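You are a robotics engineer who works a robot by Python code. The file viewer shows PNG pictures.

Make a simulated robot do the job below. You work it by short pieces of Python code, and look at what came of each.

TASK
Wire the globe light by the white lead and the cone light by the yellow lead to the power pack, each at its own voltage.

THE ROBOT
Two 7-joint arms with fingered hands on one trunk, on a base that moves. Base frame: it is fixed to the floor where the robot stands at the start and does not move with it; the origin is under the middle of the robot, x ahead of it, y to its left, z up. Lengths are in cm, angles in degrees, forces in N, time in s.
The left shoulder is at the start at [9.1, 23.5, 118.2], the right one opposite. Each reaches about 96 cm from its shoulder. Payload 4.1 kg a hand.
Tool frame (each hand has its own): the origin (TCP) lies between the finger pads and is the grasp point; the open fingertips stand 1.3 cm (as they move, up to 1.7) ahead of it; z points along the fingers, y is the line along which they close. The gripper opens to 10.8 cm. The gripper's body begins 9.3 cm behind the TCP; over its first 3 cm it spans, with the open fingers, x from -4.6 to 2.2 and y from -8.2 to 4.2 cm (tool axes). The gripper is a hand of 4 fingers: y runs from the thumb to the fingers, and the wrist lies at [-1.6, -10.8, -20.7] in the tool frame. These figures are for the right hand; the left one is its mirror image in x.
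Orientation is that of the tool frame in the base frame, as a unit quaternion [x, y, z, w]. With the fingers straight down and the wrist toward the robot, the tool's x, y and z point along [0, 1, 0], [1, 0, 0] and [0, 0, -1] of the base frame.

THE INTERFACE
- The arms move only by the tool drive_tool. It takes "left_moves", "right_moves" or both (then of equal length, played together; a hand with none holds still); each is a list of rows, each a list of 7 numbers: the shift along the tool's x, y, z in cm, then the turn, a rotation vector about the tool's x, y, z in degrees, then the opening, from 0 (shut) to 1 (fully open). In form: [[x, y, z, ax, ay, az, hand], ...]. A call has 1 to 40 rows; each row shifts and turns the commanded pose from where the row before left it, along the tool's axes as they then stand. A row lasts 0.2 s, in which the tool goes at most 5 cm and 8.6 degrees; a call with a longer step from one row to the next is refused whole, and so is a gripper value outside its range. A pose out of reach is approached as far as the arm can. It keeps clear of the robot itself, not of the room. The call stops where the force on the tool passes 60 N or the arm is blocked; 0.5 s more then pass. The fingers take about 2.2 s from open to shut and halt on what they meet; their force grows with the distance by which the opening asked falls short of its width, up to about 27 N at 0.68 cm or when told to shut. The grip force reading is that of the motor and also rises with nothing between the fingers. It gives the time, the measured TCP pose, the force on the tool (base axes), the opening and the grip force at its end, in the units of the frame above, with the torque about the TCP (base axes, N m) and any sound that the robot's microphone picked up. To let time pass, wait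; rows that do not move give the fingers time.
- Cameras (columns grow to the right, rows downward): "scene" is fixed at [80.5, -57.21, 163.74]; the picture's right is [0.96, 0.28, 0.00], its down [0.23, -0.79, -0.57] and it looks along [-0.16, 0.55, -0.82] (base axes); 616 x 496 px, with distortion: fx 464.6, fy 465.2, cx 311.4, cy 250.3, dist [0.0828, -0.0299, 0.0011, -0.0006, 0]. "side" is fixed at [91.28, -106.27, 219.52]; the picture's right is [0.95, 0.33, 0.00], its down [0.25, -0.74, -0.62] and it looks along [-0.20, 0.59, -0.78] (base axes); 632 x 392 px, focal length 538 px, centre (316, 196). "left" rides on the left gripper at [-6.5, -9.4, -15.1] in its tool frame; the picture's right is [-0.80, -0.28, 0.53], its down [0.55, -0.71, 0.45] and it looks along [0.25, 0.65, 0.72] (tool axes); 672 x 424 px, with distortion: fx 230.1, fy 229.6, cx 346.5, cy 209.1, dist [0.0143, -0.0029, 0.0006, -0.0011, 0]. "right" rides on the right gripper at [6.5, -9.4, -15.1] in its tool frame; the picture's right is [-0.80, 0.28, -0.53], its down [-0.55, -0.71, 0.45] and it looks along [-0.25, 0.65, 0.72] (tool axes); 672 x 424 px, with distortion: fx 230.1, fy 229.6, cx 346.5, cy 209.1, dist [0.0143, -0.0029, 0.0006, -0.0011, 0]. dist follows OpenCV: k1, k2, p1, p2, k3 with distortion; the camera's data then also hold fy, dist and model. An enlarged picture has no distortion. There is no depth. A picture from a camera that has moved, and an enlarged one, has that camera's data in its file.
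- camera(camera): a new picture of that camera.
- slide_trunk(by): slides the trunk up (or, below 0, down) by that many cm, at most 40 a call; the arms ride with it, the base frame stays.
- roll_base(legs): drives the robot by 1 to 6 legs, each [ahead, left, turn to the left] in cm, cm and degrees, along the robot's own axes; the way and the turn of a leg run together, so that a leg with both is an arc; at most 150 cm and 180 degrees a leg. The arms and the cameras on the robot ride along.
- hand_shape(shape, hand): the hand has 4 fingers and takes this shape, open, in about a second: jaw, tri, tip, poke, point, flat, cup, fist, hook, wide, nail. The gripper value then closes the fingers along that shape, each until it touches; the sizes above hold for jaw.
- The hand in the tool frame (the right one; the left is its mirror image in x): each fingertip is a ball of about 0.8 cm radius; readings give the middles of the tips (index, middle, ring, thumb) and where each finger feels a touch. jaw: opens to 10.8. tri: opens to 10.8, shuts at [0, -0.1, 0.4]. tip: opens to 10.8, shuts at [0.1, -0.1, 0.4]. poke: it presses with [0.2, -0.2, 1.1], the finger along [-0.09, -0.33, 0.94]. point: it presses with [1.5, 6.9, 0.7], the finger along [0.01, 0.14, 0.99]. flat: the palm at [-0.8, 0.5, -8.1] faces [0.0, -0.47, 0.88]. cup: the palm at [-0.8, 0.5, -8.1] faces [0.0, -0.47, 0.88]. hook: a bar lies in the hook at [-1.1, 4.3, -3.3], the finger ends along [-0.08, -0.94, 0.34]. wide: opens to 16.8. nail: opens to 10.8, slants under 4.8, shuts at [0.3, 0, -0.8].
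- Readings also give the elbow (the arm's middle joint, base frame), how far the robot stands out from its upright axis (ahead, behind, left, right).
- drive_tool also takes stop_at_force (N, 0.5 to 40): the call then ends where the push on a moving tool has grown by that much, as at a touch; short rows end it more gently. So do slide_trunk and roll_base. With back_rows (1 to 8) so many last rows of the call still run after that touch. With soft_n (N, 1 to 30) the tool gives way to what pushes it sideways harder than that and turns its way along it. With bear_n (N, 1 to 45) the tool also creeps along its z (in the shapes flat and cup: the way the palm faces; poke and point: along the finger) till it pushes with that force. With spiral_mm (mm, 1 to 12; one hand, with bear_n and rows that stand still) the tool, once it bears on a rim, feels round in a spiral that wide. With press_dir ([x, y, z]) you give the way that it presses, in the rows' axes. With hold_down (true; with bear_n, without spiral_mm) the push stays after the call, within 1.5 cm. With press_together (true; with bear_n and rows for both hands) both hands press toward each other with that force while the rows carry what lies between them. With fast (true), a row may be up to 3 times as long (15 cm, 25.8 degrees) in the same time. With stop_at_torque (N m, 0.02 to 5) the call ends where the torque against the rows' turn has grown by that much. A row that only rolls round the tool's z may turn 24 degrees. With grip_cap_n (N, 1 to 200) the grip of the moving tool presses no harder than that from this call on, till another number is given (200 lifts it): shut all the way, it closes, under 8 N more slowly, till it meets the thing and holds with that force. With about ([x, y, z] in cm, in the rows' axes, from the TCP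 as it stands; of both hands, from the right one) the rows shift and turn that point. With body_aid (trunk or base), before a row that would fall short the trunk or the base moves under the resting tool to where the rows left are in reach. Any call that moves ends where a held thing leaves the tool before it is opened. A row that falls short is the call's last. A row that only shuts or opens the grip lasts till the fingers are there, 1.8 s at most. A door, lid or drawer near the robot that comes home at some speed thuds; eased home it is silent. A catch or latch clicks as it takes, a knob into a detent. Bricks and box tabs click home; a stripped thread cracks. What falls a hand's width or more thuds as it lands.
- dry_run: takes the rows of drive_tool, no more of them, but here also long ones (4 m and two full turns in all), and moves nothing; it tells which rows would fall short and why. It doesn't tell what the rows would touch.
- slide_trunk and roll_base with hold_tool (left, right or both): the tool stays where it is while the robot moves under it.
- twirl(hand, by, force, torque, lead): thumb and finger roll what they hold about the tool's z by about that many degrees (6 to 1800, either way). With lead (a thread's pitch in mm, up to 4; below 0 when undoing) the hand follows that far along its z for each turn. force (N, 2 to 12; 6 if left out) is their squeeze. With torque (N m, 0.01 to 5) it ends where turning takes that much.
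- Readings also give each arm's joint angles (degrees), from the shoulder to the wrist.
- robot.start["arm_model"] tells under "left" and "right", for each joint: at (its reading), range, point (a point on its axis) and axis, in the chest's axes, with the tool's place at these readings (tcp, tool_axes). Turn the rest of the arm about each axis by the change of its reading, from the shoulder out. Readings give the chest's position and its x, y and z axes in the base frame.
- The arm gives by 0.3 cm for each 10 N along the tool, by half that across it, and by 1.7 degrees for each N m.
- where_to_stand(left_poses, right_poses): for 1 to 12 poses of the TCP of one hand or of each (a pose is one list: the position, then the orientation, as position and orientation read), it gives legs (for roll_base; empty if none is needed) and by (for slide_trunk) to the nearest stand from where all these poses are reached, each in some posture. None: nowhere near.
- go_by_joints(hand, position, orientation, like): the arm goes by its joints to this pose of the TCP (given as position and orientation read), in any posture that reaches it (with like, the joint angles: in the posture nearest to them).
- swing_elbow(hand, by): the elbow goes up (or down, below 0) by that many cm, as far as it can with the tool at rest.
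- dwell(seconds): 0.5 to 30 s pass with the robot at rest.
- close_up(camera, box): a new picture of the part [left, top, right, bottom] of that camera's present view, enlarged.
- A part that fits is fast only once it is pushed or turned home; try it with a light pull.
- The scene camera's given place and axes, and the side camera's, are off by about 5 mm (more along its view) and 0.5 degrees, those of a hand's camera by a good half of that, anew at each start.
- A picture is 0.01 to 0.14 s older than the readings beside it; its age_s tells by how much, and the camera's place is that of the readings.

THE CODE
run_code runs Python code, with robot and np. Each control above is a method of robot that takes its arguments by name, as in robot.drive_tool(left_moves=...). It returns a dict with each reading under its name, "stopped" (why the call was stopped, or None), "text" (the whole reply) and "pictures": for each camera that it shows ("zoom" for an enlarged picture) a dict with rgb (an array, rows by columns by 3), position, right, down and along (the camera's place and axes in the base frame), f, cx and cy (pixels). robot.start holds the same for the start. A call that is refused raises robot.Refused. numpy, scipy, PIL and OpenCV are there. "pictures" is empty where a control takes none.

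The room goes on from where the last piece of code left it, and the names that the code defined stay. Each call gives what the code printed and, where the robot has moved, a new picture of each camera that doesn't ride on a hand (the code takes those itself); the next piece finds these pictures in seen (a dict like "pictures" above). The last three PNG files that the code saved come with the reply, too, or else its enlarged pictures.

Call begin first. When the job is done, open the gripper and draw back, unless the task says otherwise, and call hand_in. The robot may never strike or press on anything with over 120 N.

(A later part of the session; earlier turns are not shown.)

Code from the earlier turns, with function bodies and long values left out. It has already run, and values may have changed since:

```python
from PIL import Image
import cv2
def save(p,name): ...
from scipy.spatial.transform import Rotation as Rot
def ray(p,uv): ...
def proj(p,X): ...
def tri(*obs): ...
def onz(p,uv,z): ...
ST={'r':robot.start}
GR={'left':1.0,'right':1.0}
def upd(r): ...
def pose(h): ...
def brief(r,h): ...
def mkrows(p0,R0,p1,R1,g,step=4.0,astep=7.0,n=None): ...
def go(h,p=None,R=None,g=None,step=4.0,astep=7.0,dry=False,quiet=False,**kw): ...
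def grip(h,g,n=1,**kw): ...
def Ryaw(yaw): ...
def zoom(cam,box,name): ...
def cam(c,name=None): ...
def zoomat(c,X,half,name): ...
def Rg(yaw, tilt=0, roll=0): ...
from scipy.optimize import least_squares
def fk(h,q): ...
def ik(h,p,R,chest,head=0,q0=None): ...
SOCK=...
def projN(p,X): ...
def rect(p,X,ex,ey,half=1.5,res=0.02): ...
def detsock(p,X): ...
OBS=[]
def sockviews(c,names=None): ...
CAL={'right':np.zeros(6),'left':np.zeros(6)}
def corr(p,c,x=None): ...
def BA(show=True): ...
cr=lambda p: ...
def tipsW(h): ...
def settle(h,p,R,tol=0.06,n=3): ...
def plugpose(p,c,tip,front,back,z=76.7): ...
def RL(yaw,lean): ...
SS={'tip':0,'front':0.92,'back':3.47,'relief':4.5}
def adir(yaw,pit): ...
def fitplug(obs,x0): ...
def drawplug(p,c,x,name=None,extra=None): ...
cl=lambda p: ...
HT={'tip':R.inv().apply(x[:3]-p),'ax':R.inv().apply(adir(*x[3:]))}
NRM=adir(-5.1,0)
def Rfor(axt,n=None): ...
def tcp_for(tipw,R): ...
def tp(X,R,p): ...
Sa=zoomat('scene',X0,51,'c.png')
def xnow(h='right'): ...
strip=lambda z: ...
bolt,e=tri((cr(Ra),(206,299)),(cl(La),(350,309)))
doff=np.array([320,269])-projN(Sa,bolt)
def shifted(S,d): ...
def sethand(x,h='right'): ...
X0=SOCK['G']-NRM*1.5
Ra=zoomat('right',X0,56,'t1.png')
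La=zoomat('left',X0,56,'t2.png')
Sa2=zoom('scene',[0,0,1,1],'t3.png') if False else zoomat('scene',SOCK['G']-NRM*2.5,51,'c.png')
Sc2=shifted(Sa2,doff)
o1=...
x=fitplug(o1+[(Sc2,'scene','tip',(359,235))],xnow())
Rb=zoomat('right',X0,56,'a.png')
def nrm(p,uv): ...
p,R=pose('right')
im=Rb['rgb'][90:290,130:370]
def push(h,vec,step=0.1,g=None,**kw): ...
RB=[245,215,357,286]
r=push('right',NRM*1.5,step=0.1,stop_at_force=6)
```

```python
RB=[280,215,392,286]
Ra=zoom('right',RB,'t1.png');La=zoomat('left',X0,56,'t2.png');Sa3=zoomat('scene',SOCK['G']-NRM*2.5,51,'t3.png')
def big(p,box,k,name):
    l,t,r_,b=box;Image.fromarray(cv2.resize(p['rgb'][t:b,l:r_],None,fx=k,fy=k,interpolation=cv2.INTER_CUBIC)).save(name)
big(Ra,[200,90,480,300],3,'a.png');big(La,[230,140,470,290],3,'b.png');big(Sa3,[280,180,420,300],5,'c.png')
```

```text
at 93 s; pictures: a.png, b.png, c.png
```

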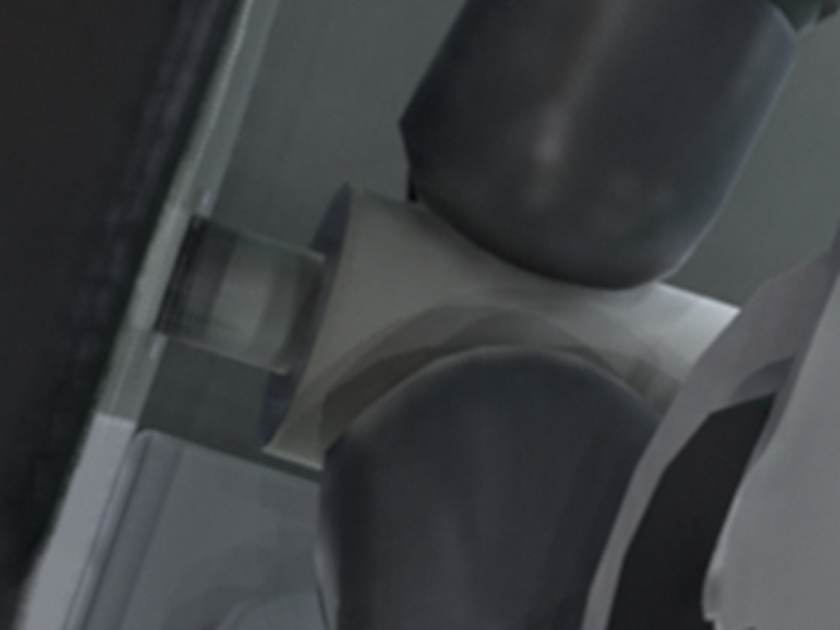

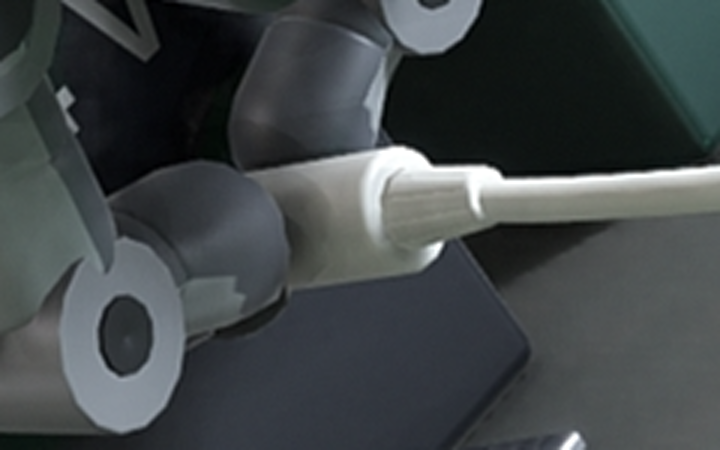

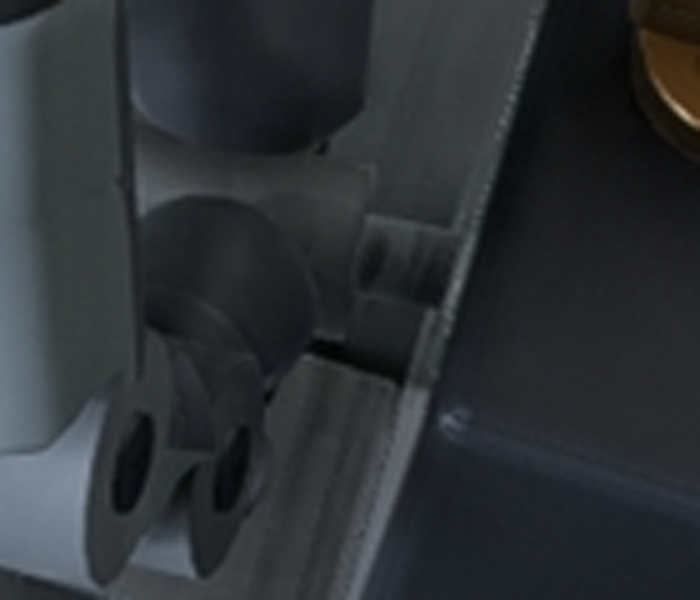

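```python
def anchor(p,c,X,uv):
    q=corr(p,c) if c in CAL else p
    return shifted(q,np.array(uv,float)-projN(q,X))
uv,mx,_,_=detsock(cl(La),SOCK['P12']);print(uv,mx,projN(cl(La),SOCK['P12']),projN(cl(La),bolt))
Lq=anchor(La,'left',bolt,(378,302))
Rq=anchor(Ra,'right',SOCK['G'],(200+181/3,90+272/3))
def fit_in(sock,obs):
    def res(v):
        a=adir(v[1],v[2]);T=sock+a*v[0];out=[]
        for q,n,uv in obs:
            X=T-a*SS[n];d=(X-q['position'])@q['along'];out+=list((projN(q,X)-uv)/q['f']*d)
        return out
    s=least_squares(res,[0.3,-5,0]);print('depth,yaw,pitch',s.x,'res',np.array(s.fun));return s.x
v=fit_in(SOCK['G'],[(Lq,'back',(361.7,209)),(Lq,'relief',(391.7,205)),(Rq,'front',(302.3,196.5))])
print(tipsW('right'))
```

```text
[451.42  48.68] 0.6575887203216553 [451.74  49.99] [372.4  305.33]
depth,yaw,pitch [ 0.34 -4.59  4.07] res [ 0.06  0.   -0.05  0.   -0.01 -0.01]
[[85.16 -8.91 80.3 ]
 [82.02 -7.18 85.17]
 [80.16 -6.55 85.18]
 [84.95 -6.66 80.46]]
at 93 s; pictures: none, as the robot has not moved
```

```python
def look3(X,tag=''):
    global Ra,La,Sa3
    Ra=robot.close_up(camera='right',box=RB)['pictures']['zoom']
    p=cam('left');u,v=proj(p,X);La=robot.close_up(camera='left',box=[int(u-56),int(v-35),int(u+56),int(v+36)])['pictures']['zoom']
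    u,v=proj(seen['scene'],X);Sa3=robot.close_up(camera='scene',box=[int(u-51),int(v-45),int(u+52),int(v+38)])['pictures']['zoom']
    big(Ra,[150,70,500,330],2,'a.png');big(La,[190,110,520,320],2,'b.png');big(Sa3,[200,150,420,330],3,'c.png')
r=push('right',[0,0,0.2],step=0.1)
r=push('right',NRM*0.7,step=0.07,stop_at_force=10);print(r['right_fingertips'],r.get('right_touch'))
look3(X0)
```

```text
right t 94.0 pos [85.04, -7.84, 79.49] q [0.982, -0.071, 0.173, 0.012] F [-2.7, -0.6, -1.8] T [0.02, 0.02, -0.01] w 0.41 gf 16.1 stop None
  moved [ 0.   -0.06 -0.01] []
right t 96.5 pos [85.5, -7.79, 79.63] q [0.982, -0.07, 0.174, 0.011] F [-10.5, 1.7, -0.4] T [-0.03, -0.06, 0.01] w 0.47 gf 15.8 stop None
  moved [0.46 0.05 0.14] []
[[0.54, 1.1, -0.66], [-0.94, -0.2, -6.38], [-2.75, -0.56, -7.05], [0.1, -1.1, -0.98]] [[0.33, 0.58, -0.41], None, None, [0.26, -0.5, -0.36]]
at 97 s; pictures: scene, side, a.png, b.png, c.png
```

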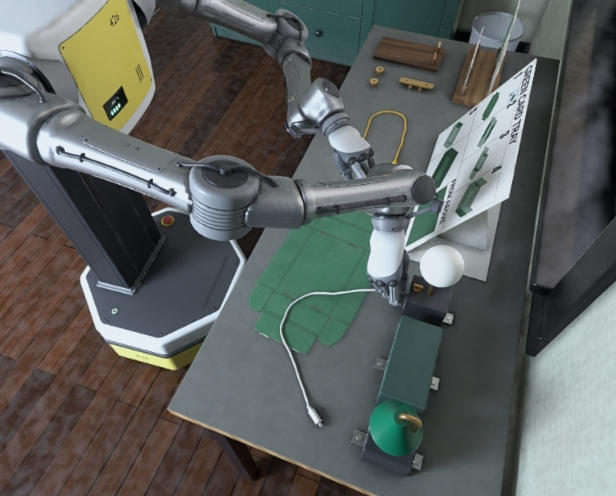

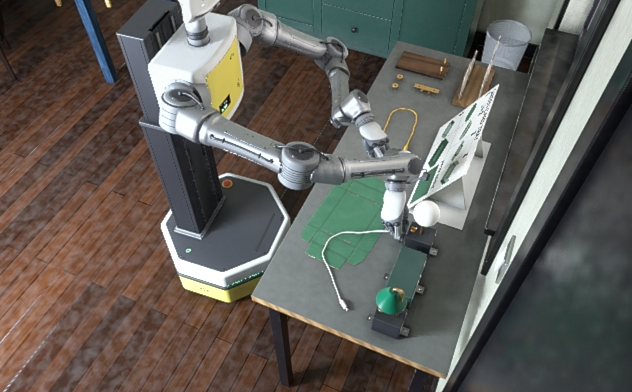

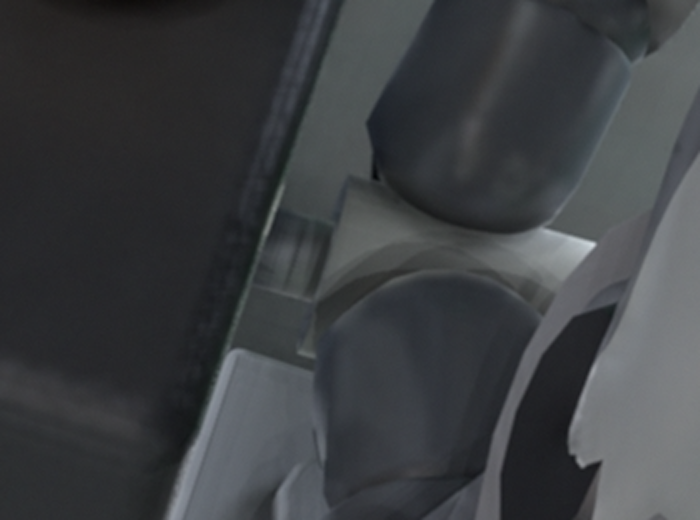

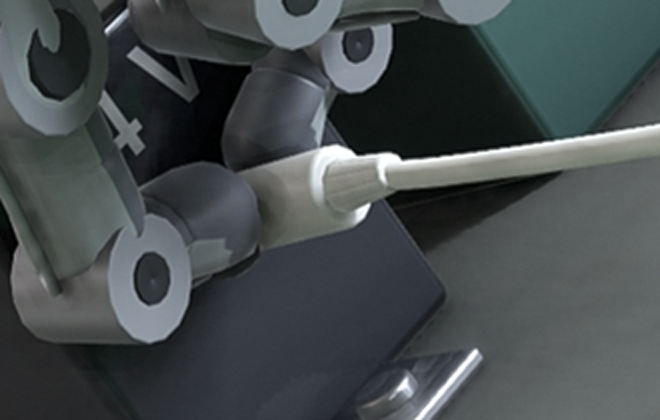

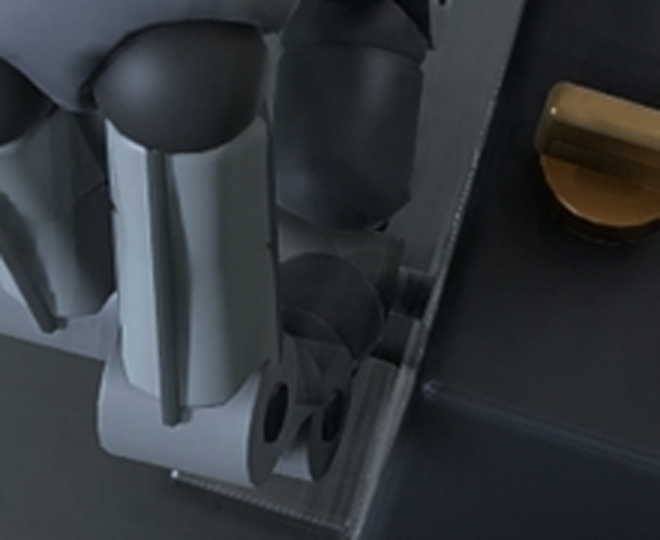

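```python
r=push('right',NRM*0.5,step=0.05,stop_at_force=8,grip_cap_n=20);print(r['right_fingertips'],r.get('right_touch'))
print([k for k in r.keys() if k not in robot.start])
look3(X0)
```

```text
right t 99.2 pos [85.96, -7.84, 79.67] q [0.982, -0.069, 0.174, 0.011] F [-10.7, 3.7, 0.2] T [-0.02, -0.02, 0.05] w 0.49 gf 19.9 stop None
  moved [ 0.46 -0.05  0.04] ['heard: snap']
[[0.33, 0.99, -0.82], [-0.93, -0.29, -6.25], [-2.75, -0.56, -7.05], [0.14, -1.13, -0.84]] [[-0.03, 0.59, -0.25], None, None, [0.03, -0.48, -0.36]]
['right_touch', "right joints allow a turn about the tool's z of", 'heard']
at 99 s; pictures: scene, side, a.png, b.png, c.png
```

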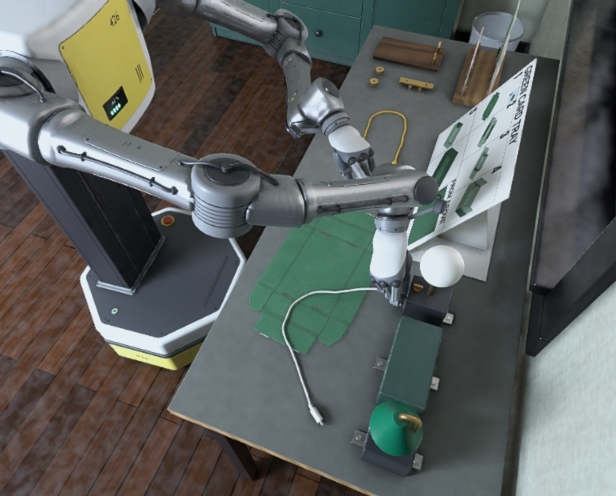

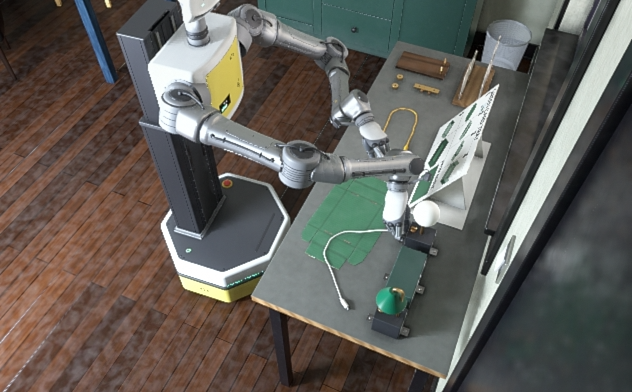

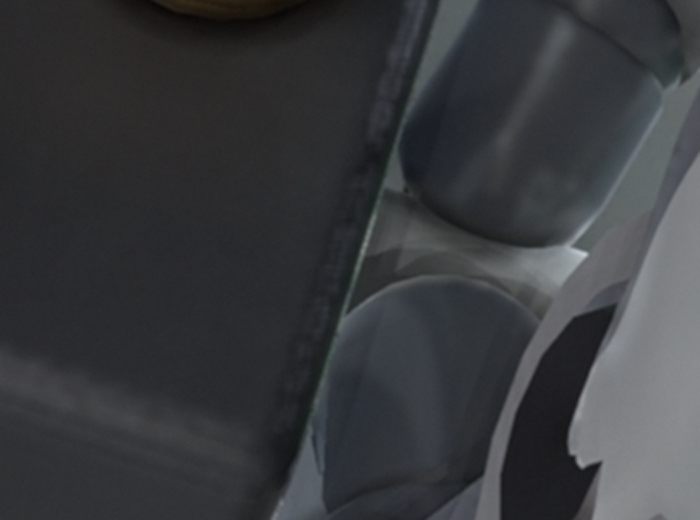

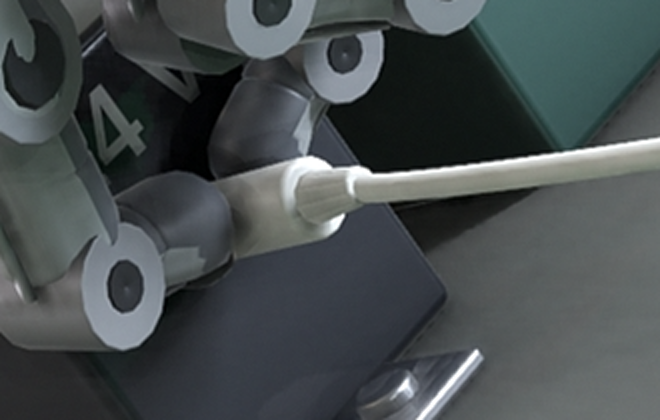

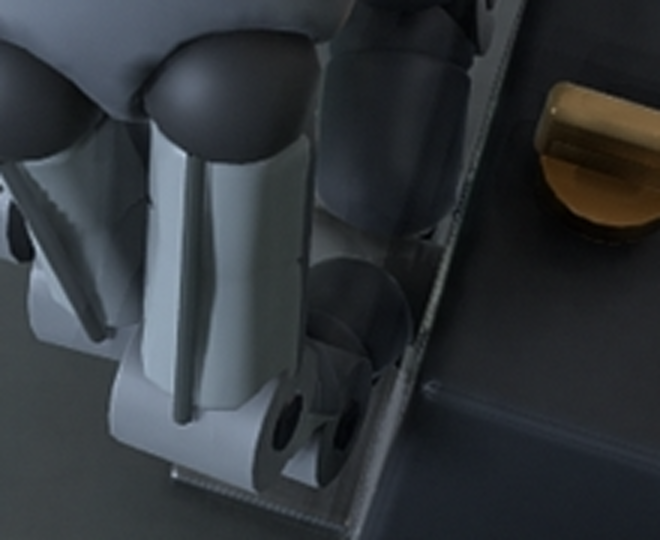

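```python
def meanF(h='right'):
    r=upd(robot.dwell(seconds=0.5));return np.array(r.get(h+'_mean force',r[h+'_force']))
def tug(h='right',lim=2.5):
    for i in range(10):
        F=meanF(h)@NRM
        if F>lim: break
        r=push(h,-NRM*(0.15 if F<-3 else 0.07),step=0.08)
    print('pull',F)
    return F
tug()
r=push('right',NRM*0.08)
r=grip('right',0.26,n=3,grip_cap_n=200)
r=push('right',-NRM*0.8+[0,0,0.3],step=0.5)
r=push('right',-NRM*2.5+[0,0,5],step=1.5)
look3(X0)
```

```text
right t 100.6 pos [85.95, -7.84, 79.67] q [0.982, -0.07, 0.174, 0.011] F [-8.0, 3.2, -0.1] T [0.01, -0.04, 0.03] w 0.49 gf 20.3 stop None
  moved [-0.01  0.    0.  ] []
right t 101.7 pos [85.95, -7.84, 79.68] q [0.982, -0.07, 0.174, 0.011] F [-4.3, 4.5, 0.0] T [-0.03, -0.04, 0.0] w 0.49 gf 20.0 stop None
  moved [0. 0. 0.] []
right t 102.6 pos [85.94, -7.85, 79.68] q [0.982, -0.07, 0.174, 0.012] F [0.1, 3.0, -0.1] T [-0.02, -0.02, 0.02] w 0.48 gf 19.9 stop None
  moved [-0.01  0.    0.  ] []
right t 103.6 pos [85.92, -7.86, 79.68] q [0.982, -0.069, 0.175, 0.011] F [2.7, 3.2, 1.2] T [0.01, -0.04, 0.01] w 0.49 gf 20.0 stop None
  moved [-0.01 -0.01  0.  ] []
pull 3.2906187698821845
right t 104.4 pos [85.92, -7.86, 79.68] q [0.982, -0.069, 0.174, 0.012] F [0.9, 2.6, -1.8] T [0.0, 0.0, -0.05] w 0.5 gf 20.3 stop None
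  moved [0. 0. 0.] []
right t 106.2 pos [85.78, -8.04, 79.64] q [0.982, -0.069, 0.173, 0.012] F [0.5, 0.3, -0.1] T [0.04, -0.01, -0.01] w 2.86 gf 0.1 stop None
right t 106.9 pos [85.04, -7.81, 80.0] q [0.982, -0.07, 0.175, 0.011] F [0.6, -0.3, 0.0] T [0.02, 0.02, -0.02] w 2.86 gf 0.1 stop None
  moved [-0.74  0.23  0.36] []
right t 108.2 pos [82.6, -7.62, 84.88] q [0.982, -0.07, 0.174, 0.011] F [-0.2, -0.6, -0.1] T [0.01, 0.02, 0.01] w 2.86 gf 0.1 stop None
  moved [-2.44  0.19  4.88] []
at 108 s; pictures: scene, side, a.png, b.png, c.png
```

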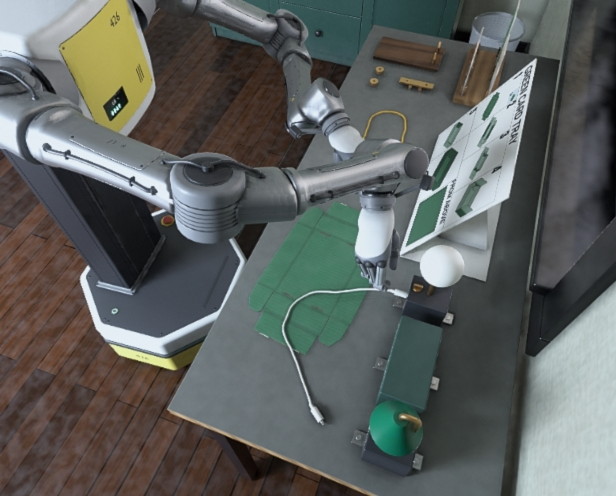

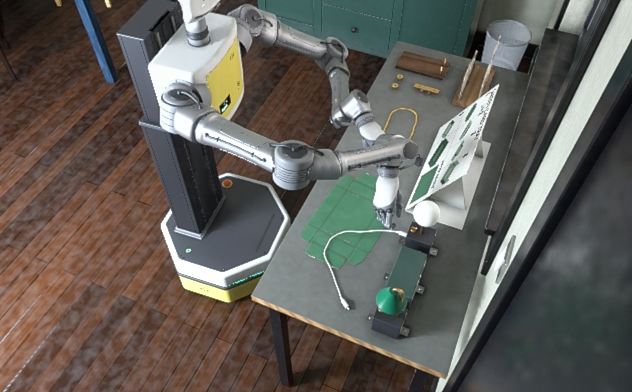

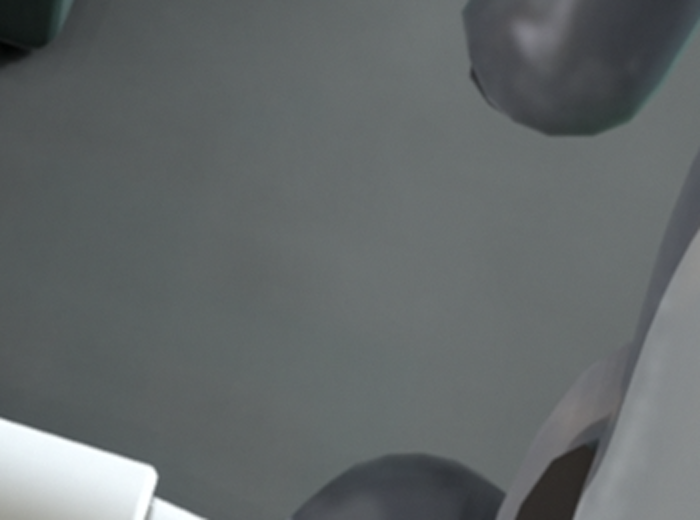

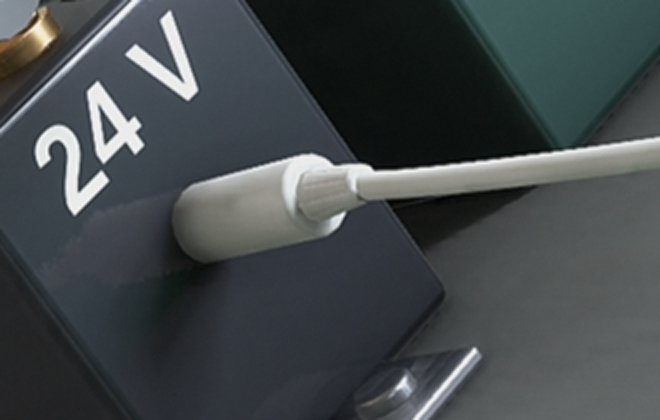

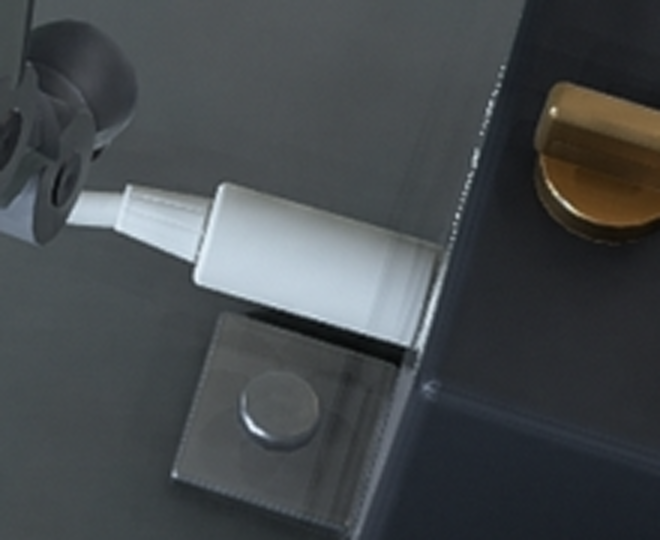

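```python
Sg=shifted(seen['scene'],doff*seen['scene']['f']/Sa['f'])
T=onz(Sg,(323,424),76.7);B=onz(Sg,(312,408),76.7);print(T,B,np.degrees(np.arctan2(*(T-B)[[1,0]])))
r=go('right',[77,-14,92],Rg(-10,25),step=3)
yw=np.degrees(np.arctan2(*(T-B)[[1,0]]));c2=(T+B)/2
R=Rg(yw,25)
look_off=lambda R:Rot.from_euler('z',np.degrees(np.arctan2(*R.apply([1,0,0])[[1,0]])),degrees=True).apply([-3.2,-3.0,5.0])
for p in [c2+look_off(R),c2-[0,0,0.6]]:
    d=go('right',p,R,dry=True)
    print(ik('right',p,R,np.array(ST['r']['chest position'])))
```

```text
[ 76.69 -35.8   76.7 ] [ 74.05 -33.73  76.7 ] -38.161242481763665
right t 109.4 pos [76.94, -14.1, 92.12] q [0.973, -0.082, 0.216, 0.017] F [0.3, -0.1, -0.9] T [-0.01, 0.02, 0.01] w 2.86 gf 0.1 stop None
every row is in reach
right fingertips at the last pose, as now bent (base frame): [[69.3, -36.7, 82.4], [68.8, -32.9, 85.9], [67.5, -31.4, 85.9], [72.0, -33.1, 82.5]]
(array([  89.94,   58.73, -115.23,   76.7 , -101.46,   86.13,   -6.23]), np.float64(28.872120838352814), np.float64(0.0031498550886079313), array([ 46.91, -33.86, 119.8 ]))
every row is in reach
right fingertips at the last pose, as now bent (base frame): [[73.7, -36.3, 76.8], [73.2, -32.6, 80.3], [71.9, -31.0, 80.4], [76.4, -32.7, 76.9]]
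(array([  83.02,   49.89, -113.2 ,   60.81, -101.5 ,   82.55,  -11.2 ]), np.float64(32.45315276894078), np.float64(0.0013354518044273456), array([ 49.75, -30.33, 114.29]))
at 109 s; pictures: scene, side
```

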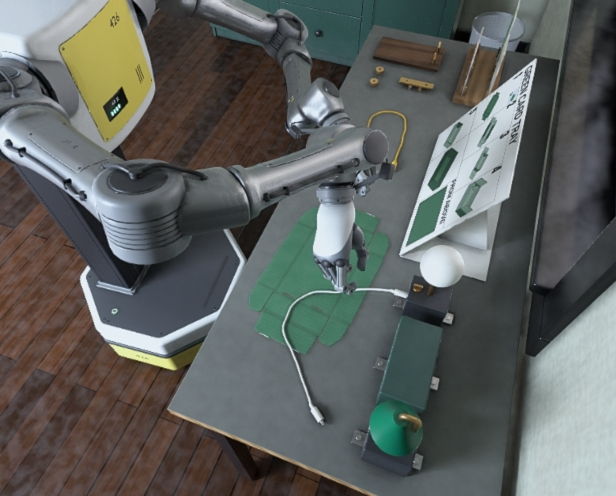

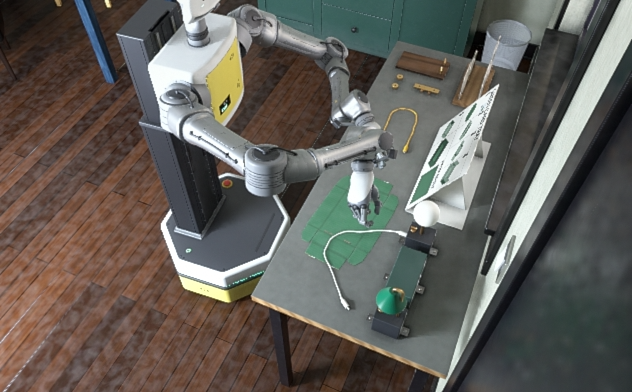

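```python
r=go('right',c2+look_off(R)+[0,0,4],R,step=3)
r=go('right',c2+look_off(R),R,step=3);upd(robot.dwell(seconds=0.5))
A4=zoomat('right',c2,56,'a.png');print(ST['r']['right_joint angles'])
S4=zoomat('scene',c2,51,'b.png')
```

```text
right t 112.0 pos [70.85, -35.2, 85.82] q [0.922, -0.322, 0.204, 0.07] F [0.1, 0.3, 0.3] T [0.03, -0.01, -0.02] w 2.86 gf 0.1 stop None
right t 112.9 pos [70.88, -35.02, 81.68] q [0.923, -0.317, 0.206, 0.073] F [0.0, -0.3, 0.3] T [0.01, -0.03, 0.0] w 2.86 gf 0.1 stop None
[76.4, 62.3, -89.8, 78.9, -115.8, 99.0, -9.4]
at 113 s; pictures: scene, side, a.png, b.png
```

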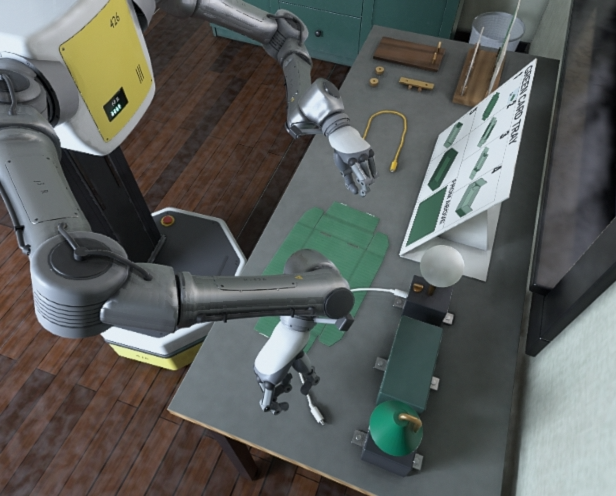

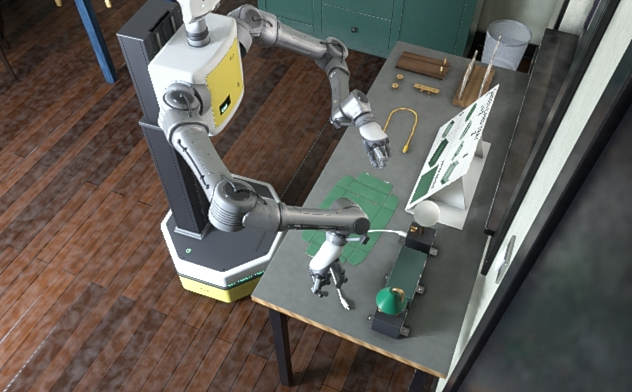

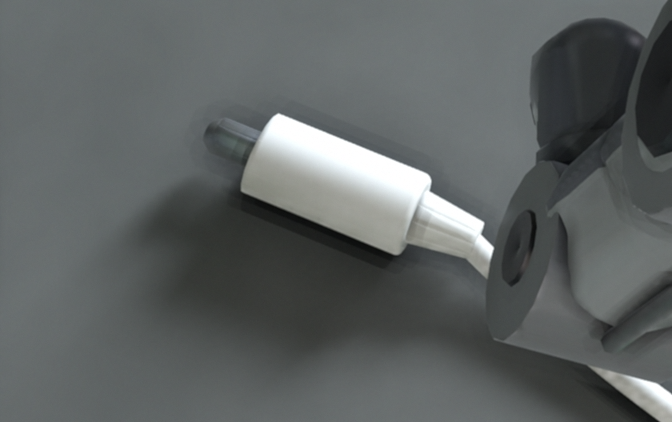

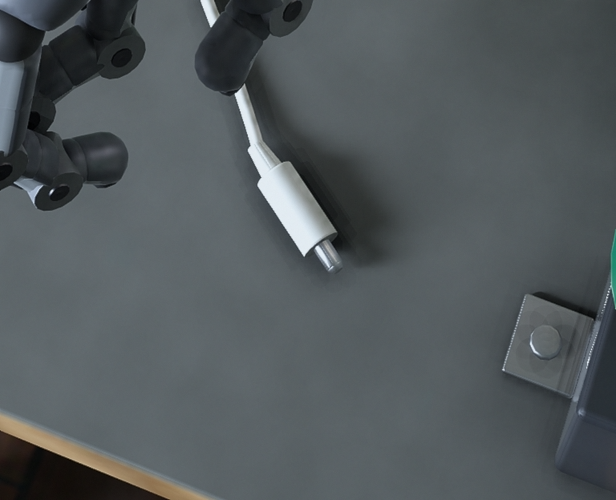

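```python
def Rh(h,yaw,tilt):
    if h=='right': return Rg(yaw,tilt)
    return Rot.from_euler('z',yaw,degrees=True)*Rot.from_euler('y',-tilt,degrees=True)*Ryaw(90)
def pick(h,ctr,ax,yaw,tilt=25,back=0.45,z0=76.0):
    R=Rh(h,yaw,tilt);gp=ctr-ax*back
    tc=gp-R.apply([0.15 if h=='right' else -0.15,-0.03,-0.82]);print('pinch',gp,'tcp',tc)
    r=go(h,[tc[0],tc[1],z0+4],R,g=0.26)
    r=go(h,[tc[0],tc[1],z0+1.3],R)
    r=push(h,[0,0,-2],step=0.15,stop_at_force=2.0);print(tipsW(h)[[0,3]],r.get(h+'_touch'))
    return R,gp
def pinch(h,R,bear=4):
    dn=list(map(float,R.inv().apply([0,0,-1])))
    r=grip(h,0.26,n=3,bear_n=bear,press_dir=dn)
    r=grip(h,0.0,n=4,grip_cap_n=5,bear_n=bear,press_dir=dn);print(tipsW(h)[[0,3]],r.get(h+'_touch'),r[h+'_fingertips'])
ctr,ax,yaw=plugpose(A4,'right',(204,133),(259,153),(415,214))
R,gp=pick('right',ctr,ax,yaw)
zoom('right',RB,'a.png');zoomat('scene',gp,51,'b.png')
```

```text
tip [ 76.89 -36.46  76.7 ] front [ 76.17 -35.89  76.7 ] back [ 74.16 -34.25  76.7 ] yaw -38.9 len 0.9190191072116494 2.598147696730598
pinch [ 74.81 -34.79  76.7 ] tcp [ 74.96 -34.94  75.89]
right t 114.2 pos [74.94, -34.99, 79.89] q [0.92, -0.325, 0.204, 0.073] F [-0.3, -0.1, -0.5] T [0.01, -0.01, -0.01] w 2.86 gf 0.1 stop None
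right t 114.8 pos [75.22, -34.89, 77.29] q [0.92, -0.325, 0.204, 0.074] F [0.0, 0.2, -0.1] T [0.0, 0.02, -0.01] w 2.86 gf 0.1 stop None
right t 117.2 pos [75.13, -34.94, 76.11] q [0.92, -0.325, 0.204, 0.074] F [0.9, 0.4, 1.6] T [0.05, -0.01, 0.01] w 2.84 gf 0.0 stop stopped in row 10 (right hand): the force on the tool changed by as much as was asked; the commanded pose now lies on the row's line, as far along as the tool got
  moved [-0.09 -0.05 -1.18] []
[[ 73.57 -36.44  76.94]
 [ 76.23 -33.    76.83]] [None, None, None, [-0.49, -1.69, -0.09]]
at 117 s; pictures: scene, side, a.png, b.png
```

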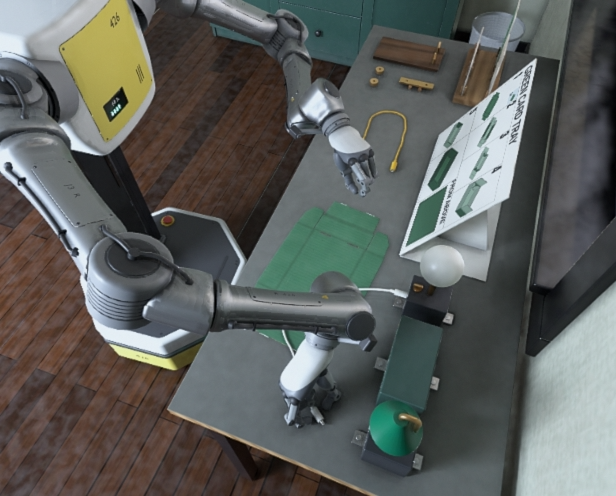

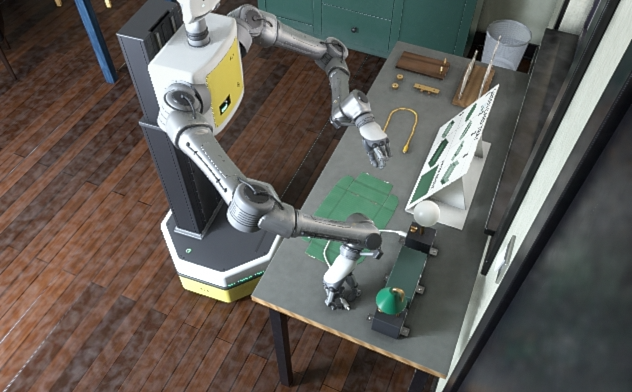

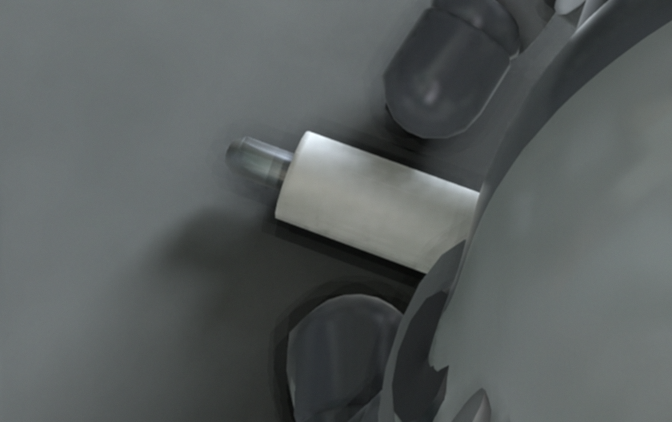

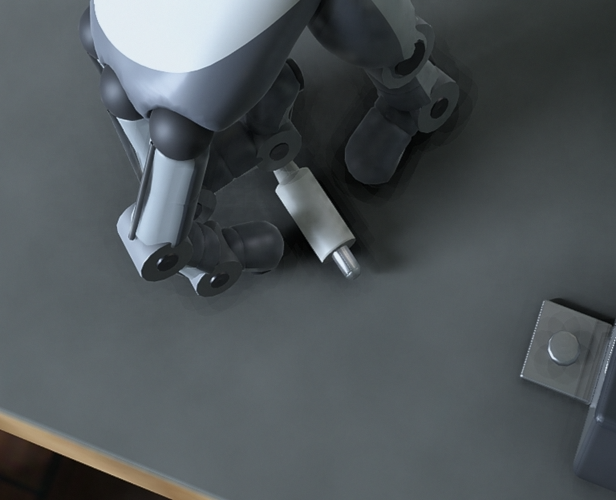

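```python
r=push('right',[0,0,0.3],step=0.3)
r=push('right',-ax*0.3,step=0.3)
r=push('right',[0,0,-0.8],step=0.12,stop_at_force=2.0)
pinch('right',R)
zoom('right',RB,'a.png')
r=push('right',[0,0,3.2],step=0.8);print(r.get('right_touch'),r['right_fingertips'])
for cap in [10,16]:
    r=grip('right',0.0,n=4,grip_cap_n=cap);print(r.get('right_touch'),r['right_fingertips'])
zoom('right',RB,'b.png');zoomat('left',pose('right')[0],56,'c.png')
```

```text
right t 117.6 pos [75.1, -34.97, 76.52] q [0.92, -0.325, 0.204, 0.074] F [-0.3, 0.1, 0.9] T [-0.01, 0.01, 0.0] w 2.73 gf 0.0 stop None
  moved [-0.03 -0.03  0.41] []
right t 118.3 pos [74.99, -34.83, 76.55] q [0.92, -0.325, 0.204, 0.074] F [0.0, -0.4, 0.1] T [-0.04, -0.04, -0.02] w 2.88 gf 0.1 stop None
  moved [-0.11  0.14  0.03] []
right t 119.7 pos [74.74, -34.79, 76.03] q [0.92, -0.325, 0.204, 0.074] F [0.1, 0.3, -0.2] T [0.0, 0.02, -0.01] w 2.87 gf 0.0 stop stopped in row 5 (right hand): the force on the tool changed by as much as was asked; the commanded pose now lies on the row's line, as far along as the tool got
  moved [-0.25  0.04 -0.52] []
right t 120.7 pos [74.77, -34.83, 76.02] q [0.92, -0.325, 0.205, 0.074] F [0.3, -0.7, 3.9] T [-0.04, 0.06, 0.05] w 2.88 gf 0.0 stop None
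right t 122.0 pos [74.88, -34.76, 76.03] q [0.92, -0.325, 0.204, 0.074] F [-0.3, -0.5, 1.6] T [0.02, 0.01, 0.0] w 0.97 gf 4.8 stop None
[[ 74.12 -35.64  76.89]
 [ 75.47 -33.6   76.97]] [[0.18, 0.52, -0.6], None, None, [-0.11, -0.66, -0.64]] [[0.33, 1.16, -0.79], [-0.93, -0.51, -5.28], [-2.65, -0.87, -6.15], [0.15, -1.27, -0.97]]
right t 123.2 pos [74.7, -34.77, 79.24] q [0.92, -0.325, 0.204, 0.073] F [0.4, 0.1, 0.2] T [0.0, 0.0, -0.01] w 0.68 gf 3.4 stop None
  moved [-0.18 -0.01  3.21] []
[[0.23, 0.67, -0.53], None, None, [0.01, -0.65, -0.7]] [[0.15, 1.29, -0.71], [-1.0, -0.4, -5.81], [-2.63, -0.69, -6.58], [0.15, -1.27, -0.97]]
right t 124.1 pos [74.73, -34.77, 79.06] q [0.92, -0.325, 0.204, 0.074] F [-0.6, 0.3, 0.0] T [-0.05, 0.01, 0.0] w 0.68 gf 4.7 stop None
[[0.19, 0.63, -0.62], None, None, [-0.06, -0.57, -0.7]] [[0.28, 1.1, -0.72], [-0.84, -0.31, -6.02], [-2.78, -0.58, -6.8], [0.24, -1.22, -0.91]]
right t 125.0 pos [74.74, -34.76, 79.06] q [0.92, -0.325, 0.204, 0.074] F [-0.1, -0.3, -0.4] T [-0.02, -0.02, -0.02] w 0.69 gf 6.8 stop None
[[0.19, 0.59, -0.57], None, None, [0.08, -0.62, -0.66]] [[0.28, 1.1, -0.72], [-0.89, -0.33, -6.28], [-2.64, -0.4, -7.1], [0.24, -1.22, -0.91]]
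at 125 s; pictures: scene, side, a.png, b.png, c.png
```

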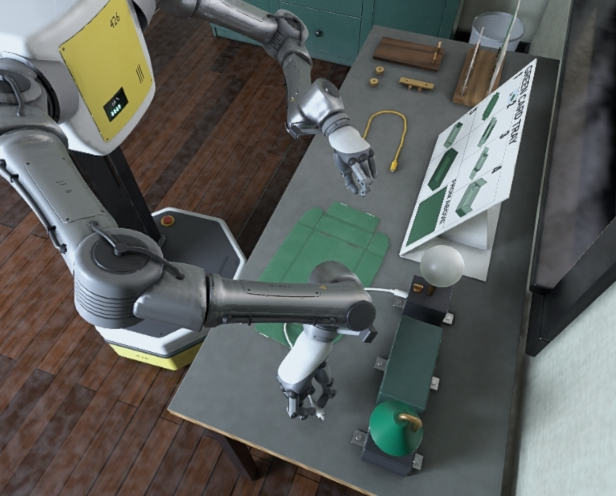

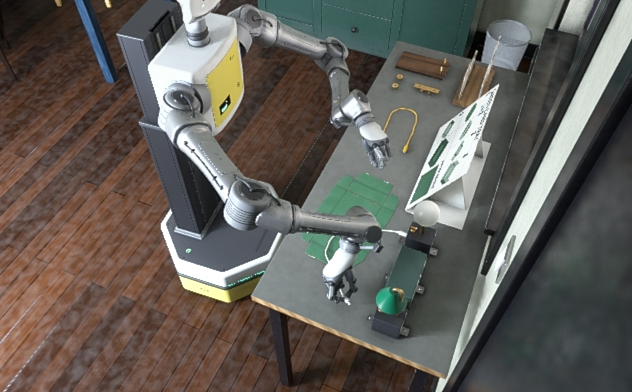

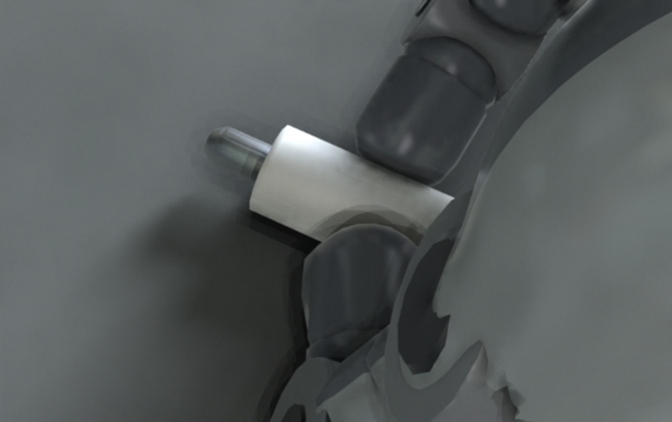

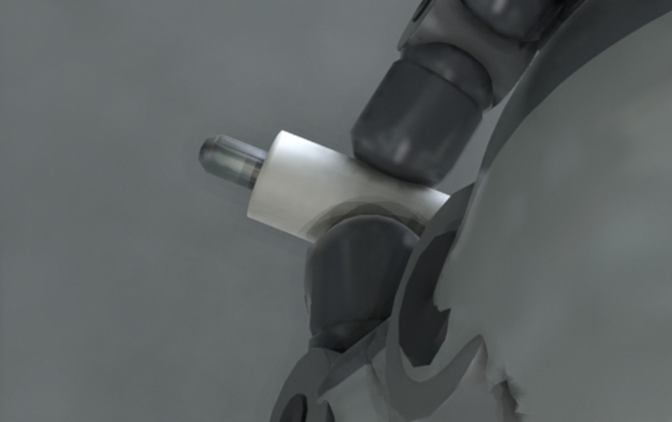

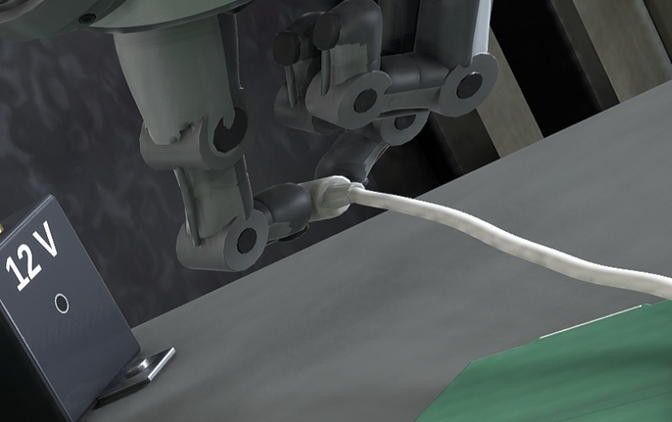

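```python
HT['tip']=np.array([2.62,-0.15,0.38]);HT['ax']=np.array([0.925,0.0,0.38])
Rt=Rfor(HT['ax'])
K='P24'
pre=tcp_for(SOCK[K]-NRM*2.0,Rt);print(pre)
r=go('right',pre-NRM*2.5+[0,0,1.5],Rt,step=1.5,astep=5)
r=go('right',pre,Rt,step=1.0);upd(robot.dwell(seconds=0.5))
def look(X,h='right',o='left'):
    global Ra,La,Sa3
    Ra=robot.close_up(camera=h,box=RB if h=='right' else LB)['pictures']['zoom']
    p=cam(o);u,v=proj(p,X);La=robot.close_up(camera=o,box=[int(u-56),int(v-35),int(u+56),int(v+36)])['pictures']['zoom']
    u,v=proj(seen['scene'],X);Sa3=robot.close_up(camera='scene',box=[int(u-51),int(v-45),int(u+52),int(v+38)])['pictures']['zoom']
    save(Ra,'a.png');save(La,'b.png');save(Sa3,'c.png')
RB=[268,208,380,279]
look(SOCK[K]-NRM*2)
print(projN(cr(Ra),SOCK[K]),projN(cl(La),SOCK[K]),projN(shifted(Sa3,doff),SOCK[K]))
```

```text
yaw,tilt [-5.1  22.33]
[ 80.52 -27.    79.43]
right t 126.9 pos [78.21, -26.76, 80.94] q [0.98, -0.045, 0.192, 0.007] F [0.3, 0.1, -0.4] T [-0.03, -0.02, 0.0] w 0.67 gf 7.5 stop None
right t 128.0 pos [80.57, -26.99, 79.42] q [0.98, -0.045, 0.192, 0.007] F [-0.4, 0.1, 0.3] T [0.04, 0.01, 0.01] w 0.64 gf 6.9 stop None
[132.96 149.83] [280.93 231.05] [363.95 263.93]
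at 128 s; pictures: scene, side, a.png, b.png, c.png
```

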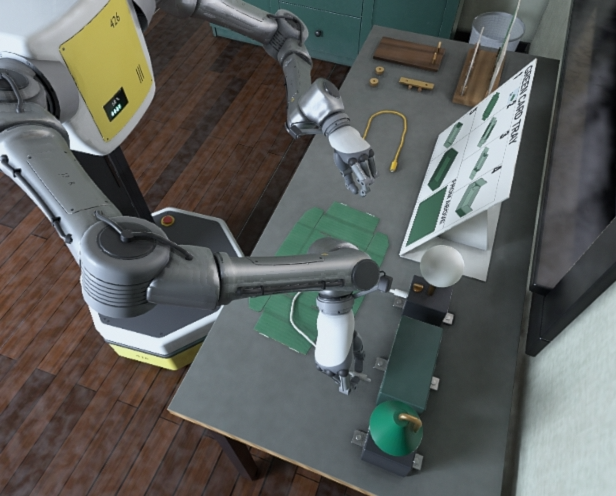

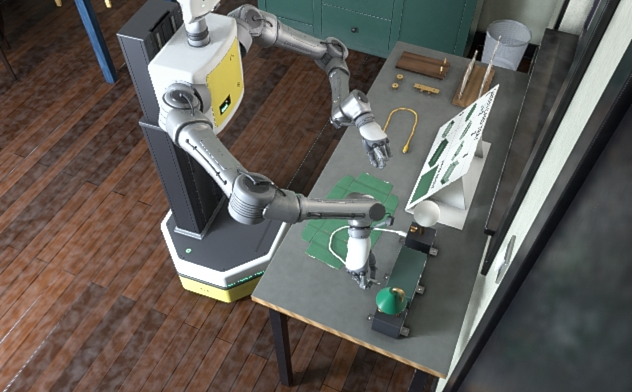

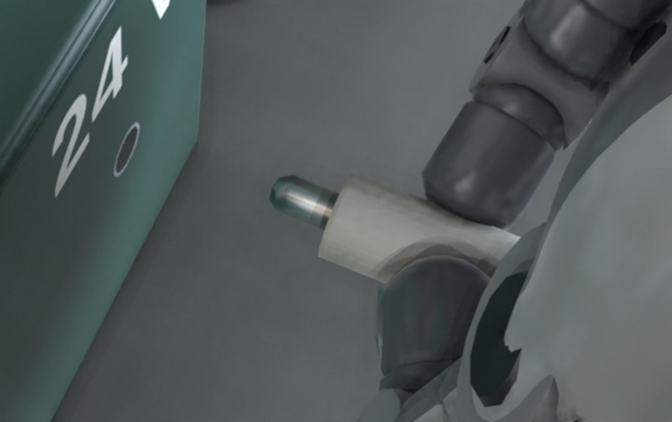

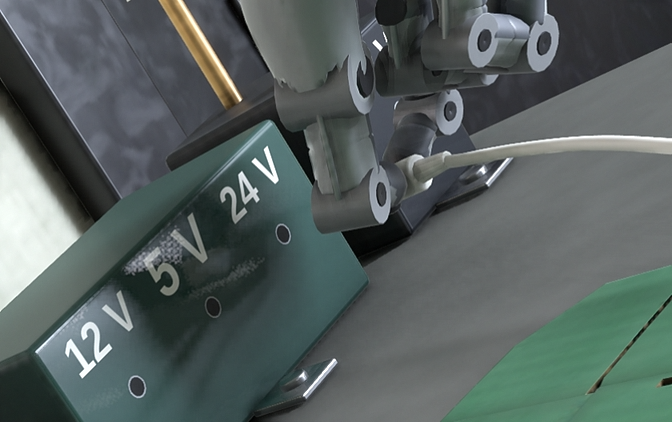

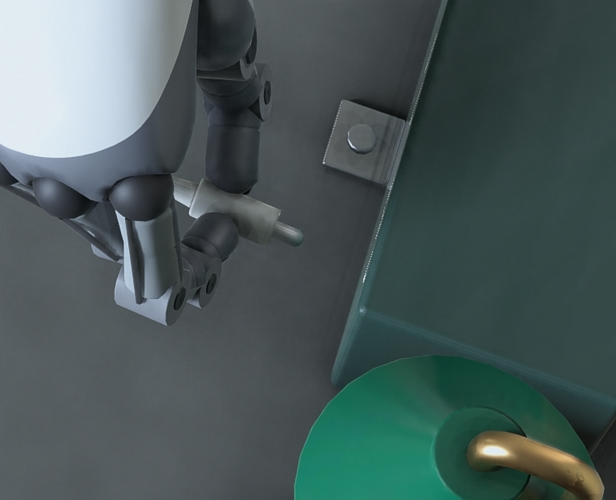

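```python
boltoff=bolt-SOCK['G']
def fitrel(obs,x0,K):
    x=fitplug([(q,'x',n,uv) for q,n,uv in obs],x0)
    d=x[:3]-SOCK[K];LAT=np.cross([0,0,1.],NRM)
    print('before wall %.2f  left %.2f  up %.2f  dyaw %.1f pitch %.1f'%(-d@NRM,d@LAT,d[2],x[3]+5.1,x[4]));return x
Rq=anchor(Ra,'right',SOCK[K],(127,149.5));Lq=anchor(La,'left',SOCK[K],(283,234));Sq=anchor(Sa3,'scene',SOCK['P5']+boltoff,(361,137-2.5))
print(projN(Sq,SOCK[K]))
x=fitrel([(Rq,'tip',(269,191)),(Rq,'front',(335,216)),(Lq,'back',(418,173)),(Lq,'relief',(447,160)),(Sq,'tip',(303,240)),(Sq,'front',(274,227)),(Sq,'back',(197,197))],xnow(),K)
drawplug(Rq,'x',x,'a.png');drawplug(Lq,'x',x,'b.png');drawplug(Sq,'x',x,'c.png');print(xnow())
```

```text
[366.82 258.73]
fit [ 83.13 -27.23  80.09  -6.79   0.42] res [-0.01 -0.01 -0.04 -0.    0.01 -0.01  0.    0.01  0.01 -0.01  0.01  0.03 -0.05 -0.03]
before wall 1.96  left -0.15  up 0.01  dyaw -1.7 pitch 0.4
[ 83.13 -27.09  80.08  -5.22  -0.06]
at 128 s; pictures: a.png, b.png, c.png
```

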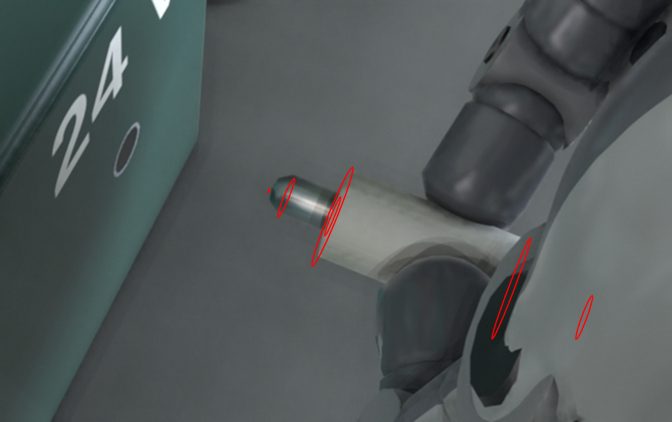

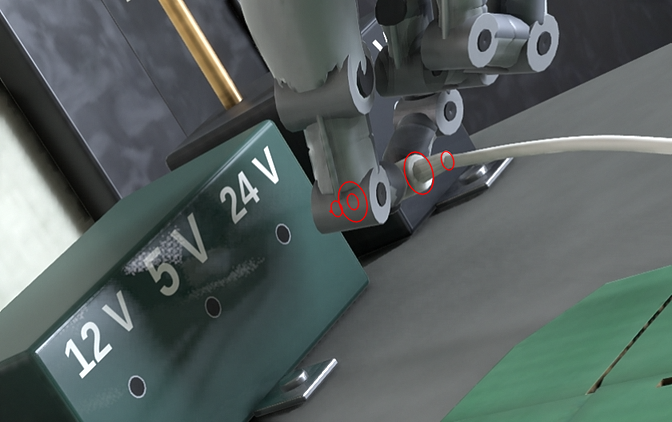

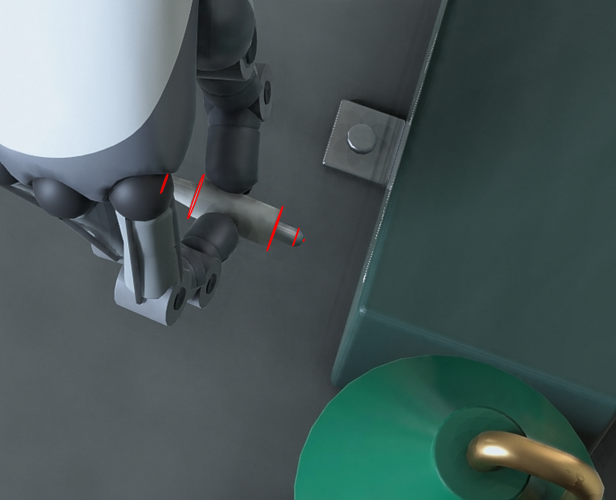

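```python
LAT=np.cross([0,0,1.],NRM)
def correct(x,K,gap,h='right',extra=(0,0,0)):
    p,R=pose(h);a=adir(*x[3:5])
    dR=Rot.from_euler('z',-5.1-x[3],degrees=True)
    dR=Rot.from_rotvec(LAT*np.radians(x[4]))*dR
    arm=x[:3]-p
    p1=SOCK[K]-NRM*gap+np.array(extra)-dR.apply(arm)
    r=go(h,p1,dR*R,step=0.4);upd(robot.dwell(seconds=0.5));return r
correct(x,K,0.45)
look(SOCK[K]-NRM*2)
```

```text
right t 129.8 pos [82.06, -27.01, 79.52] q [0.981, -0.028, 0.19, 0.002] F [0.2, -0.3, -0.6] T [-0.01, -0.01, 0.0] w 0.72 gf 7.5 stop None
at 130 s; pictures: scene, side, a.png, b.png, c.png
```

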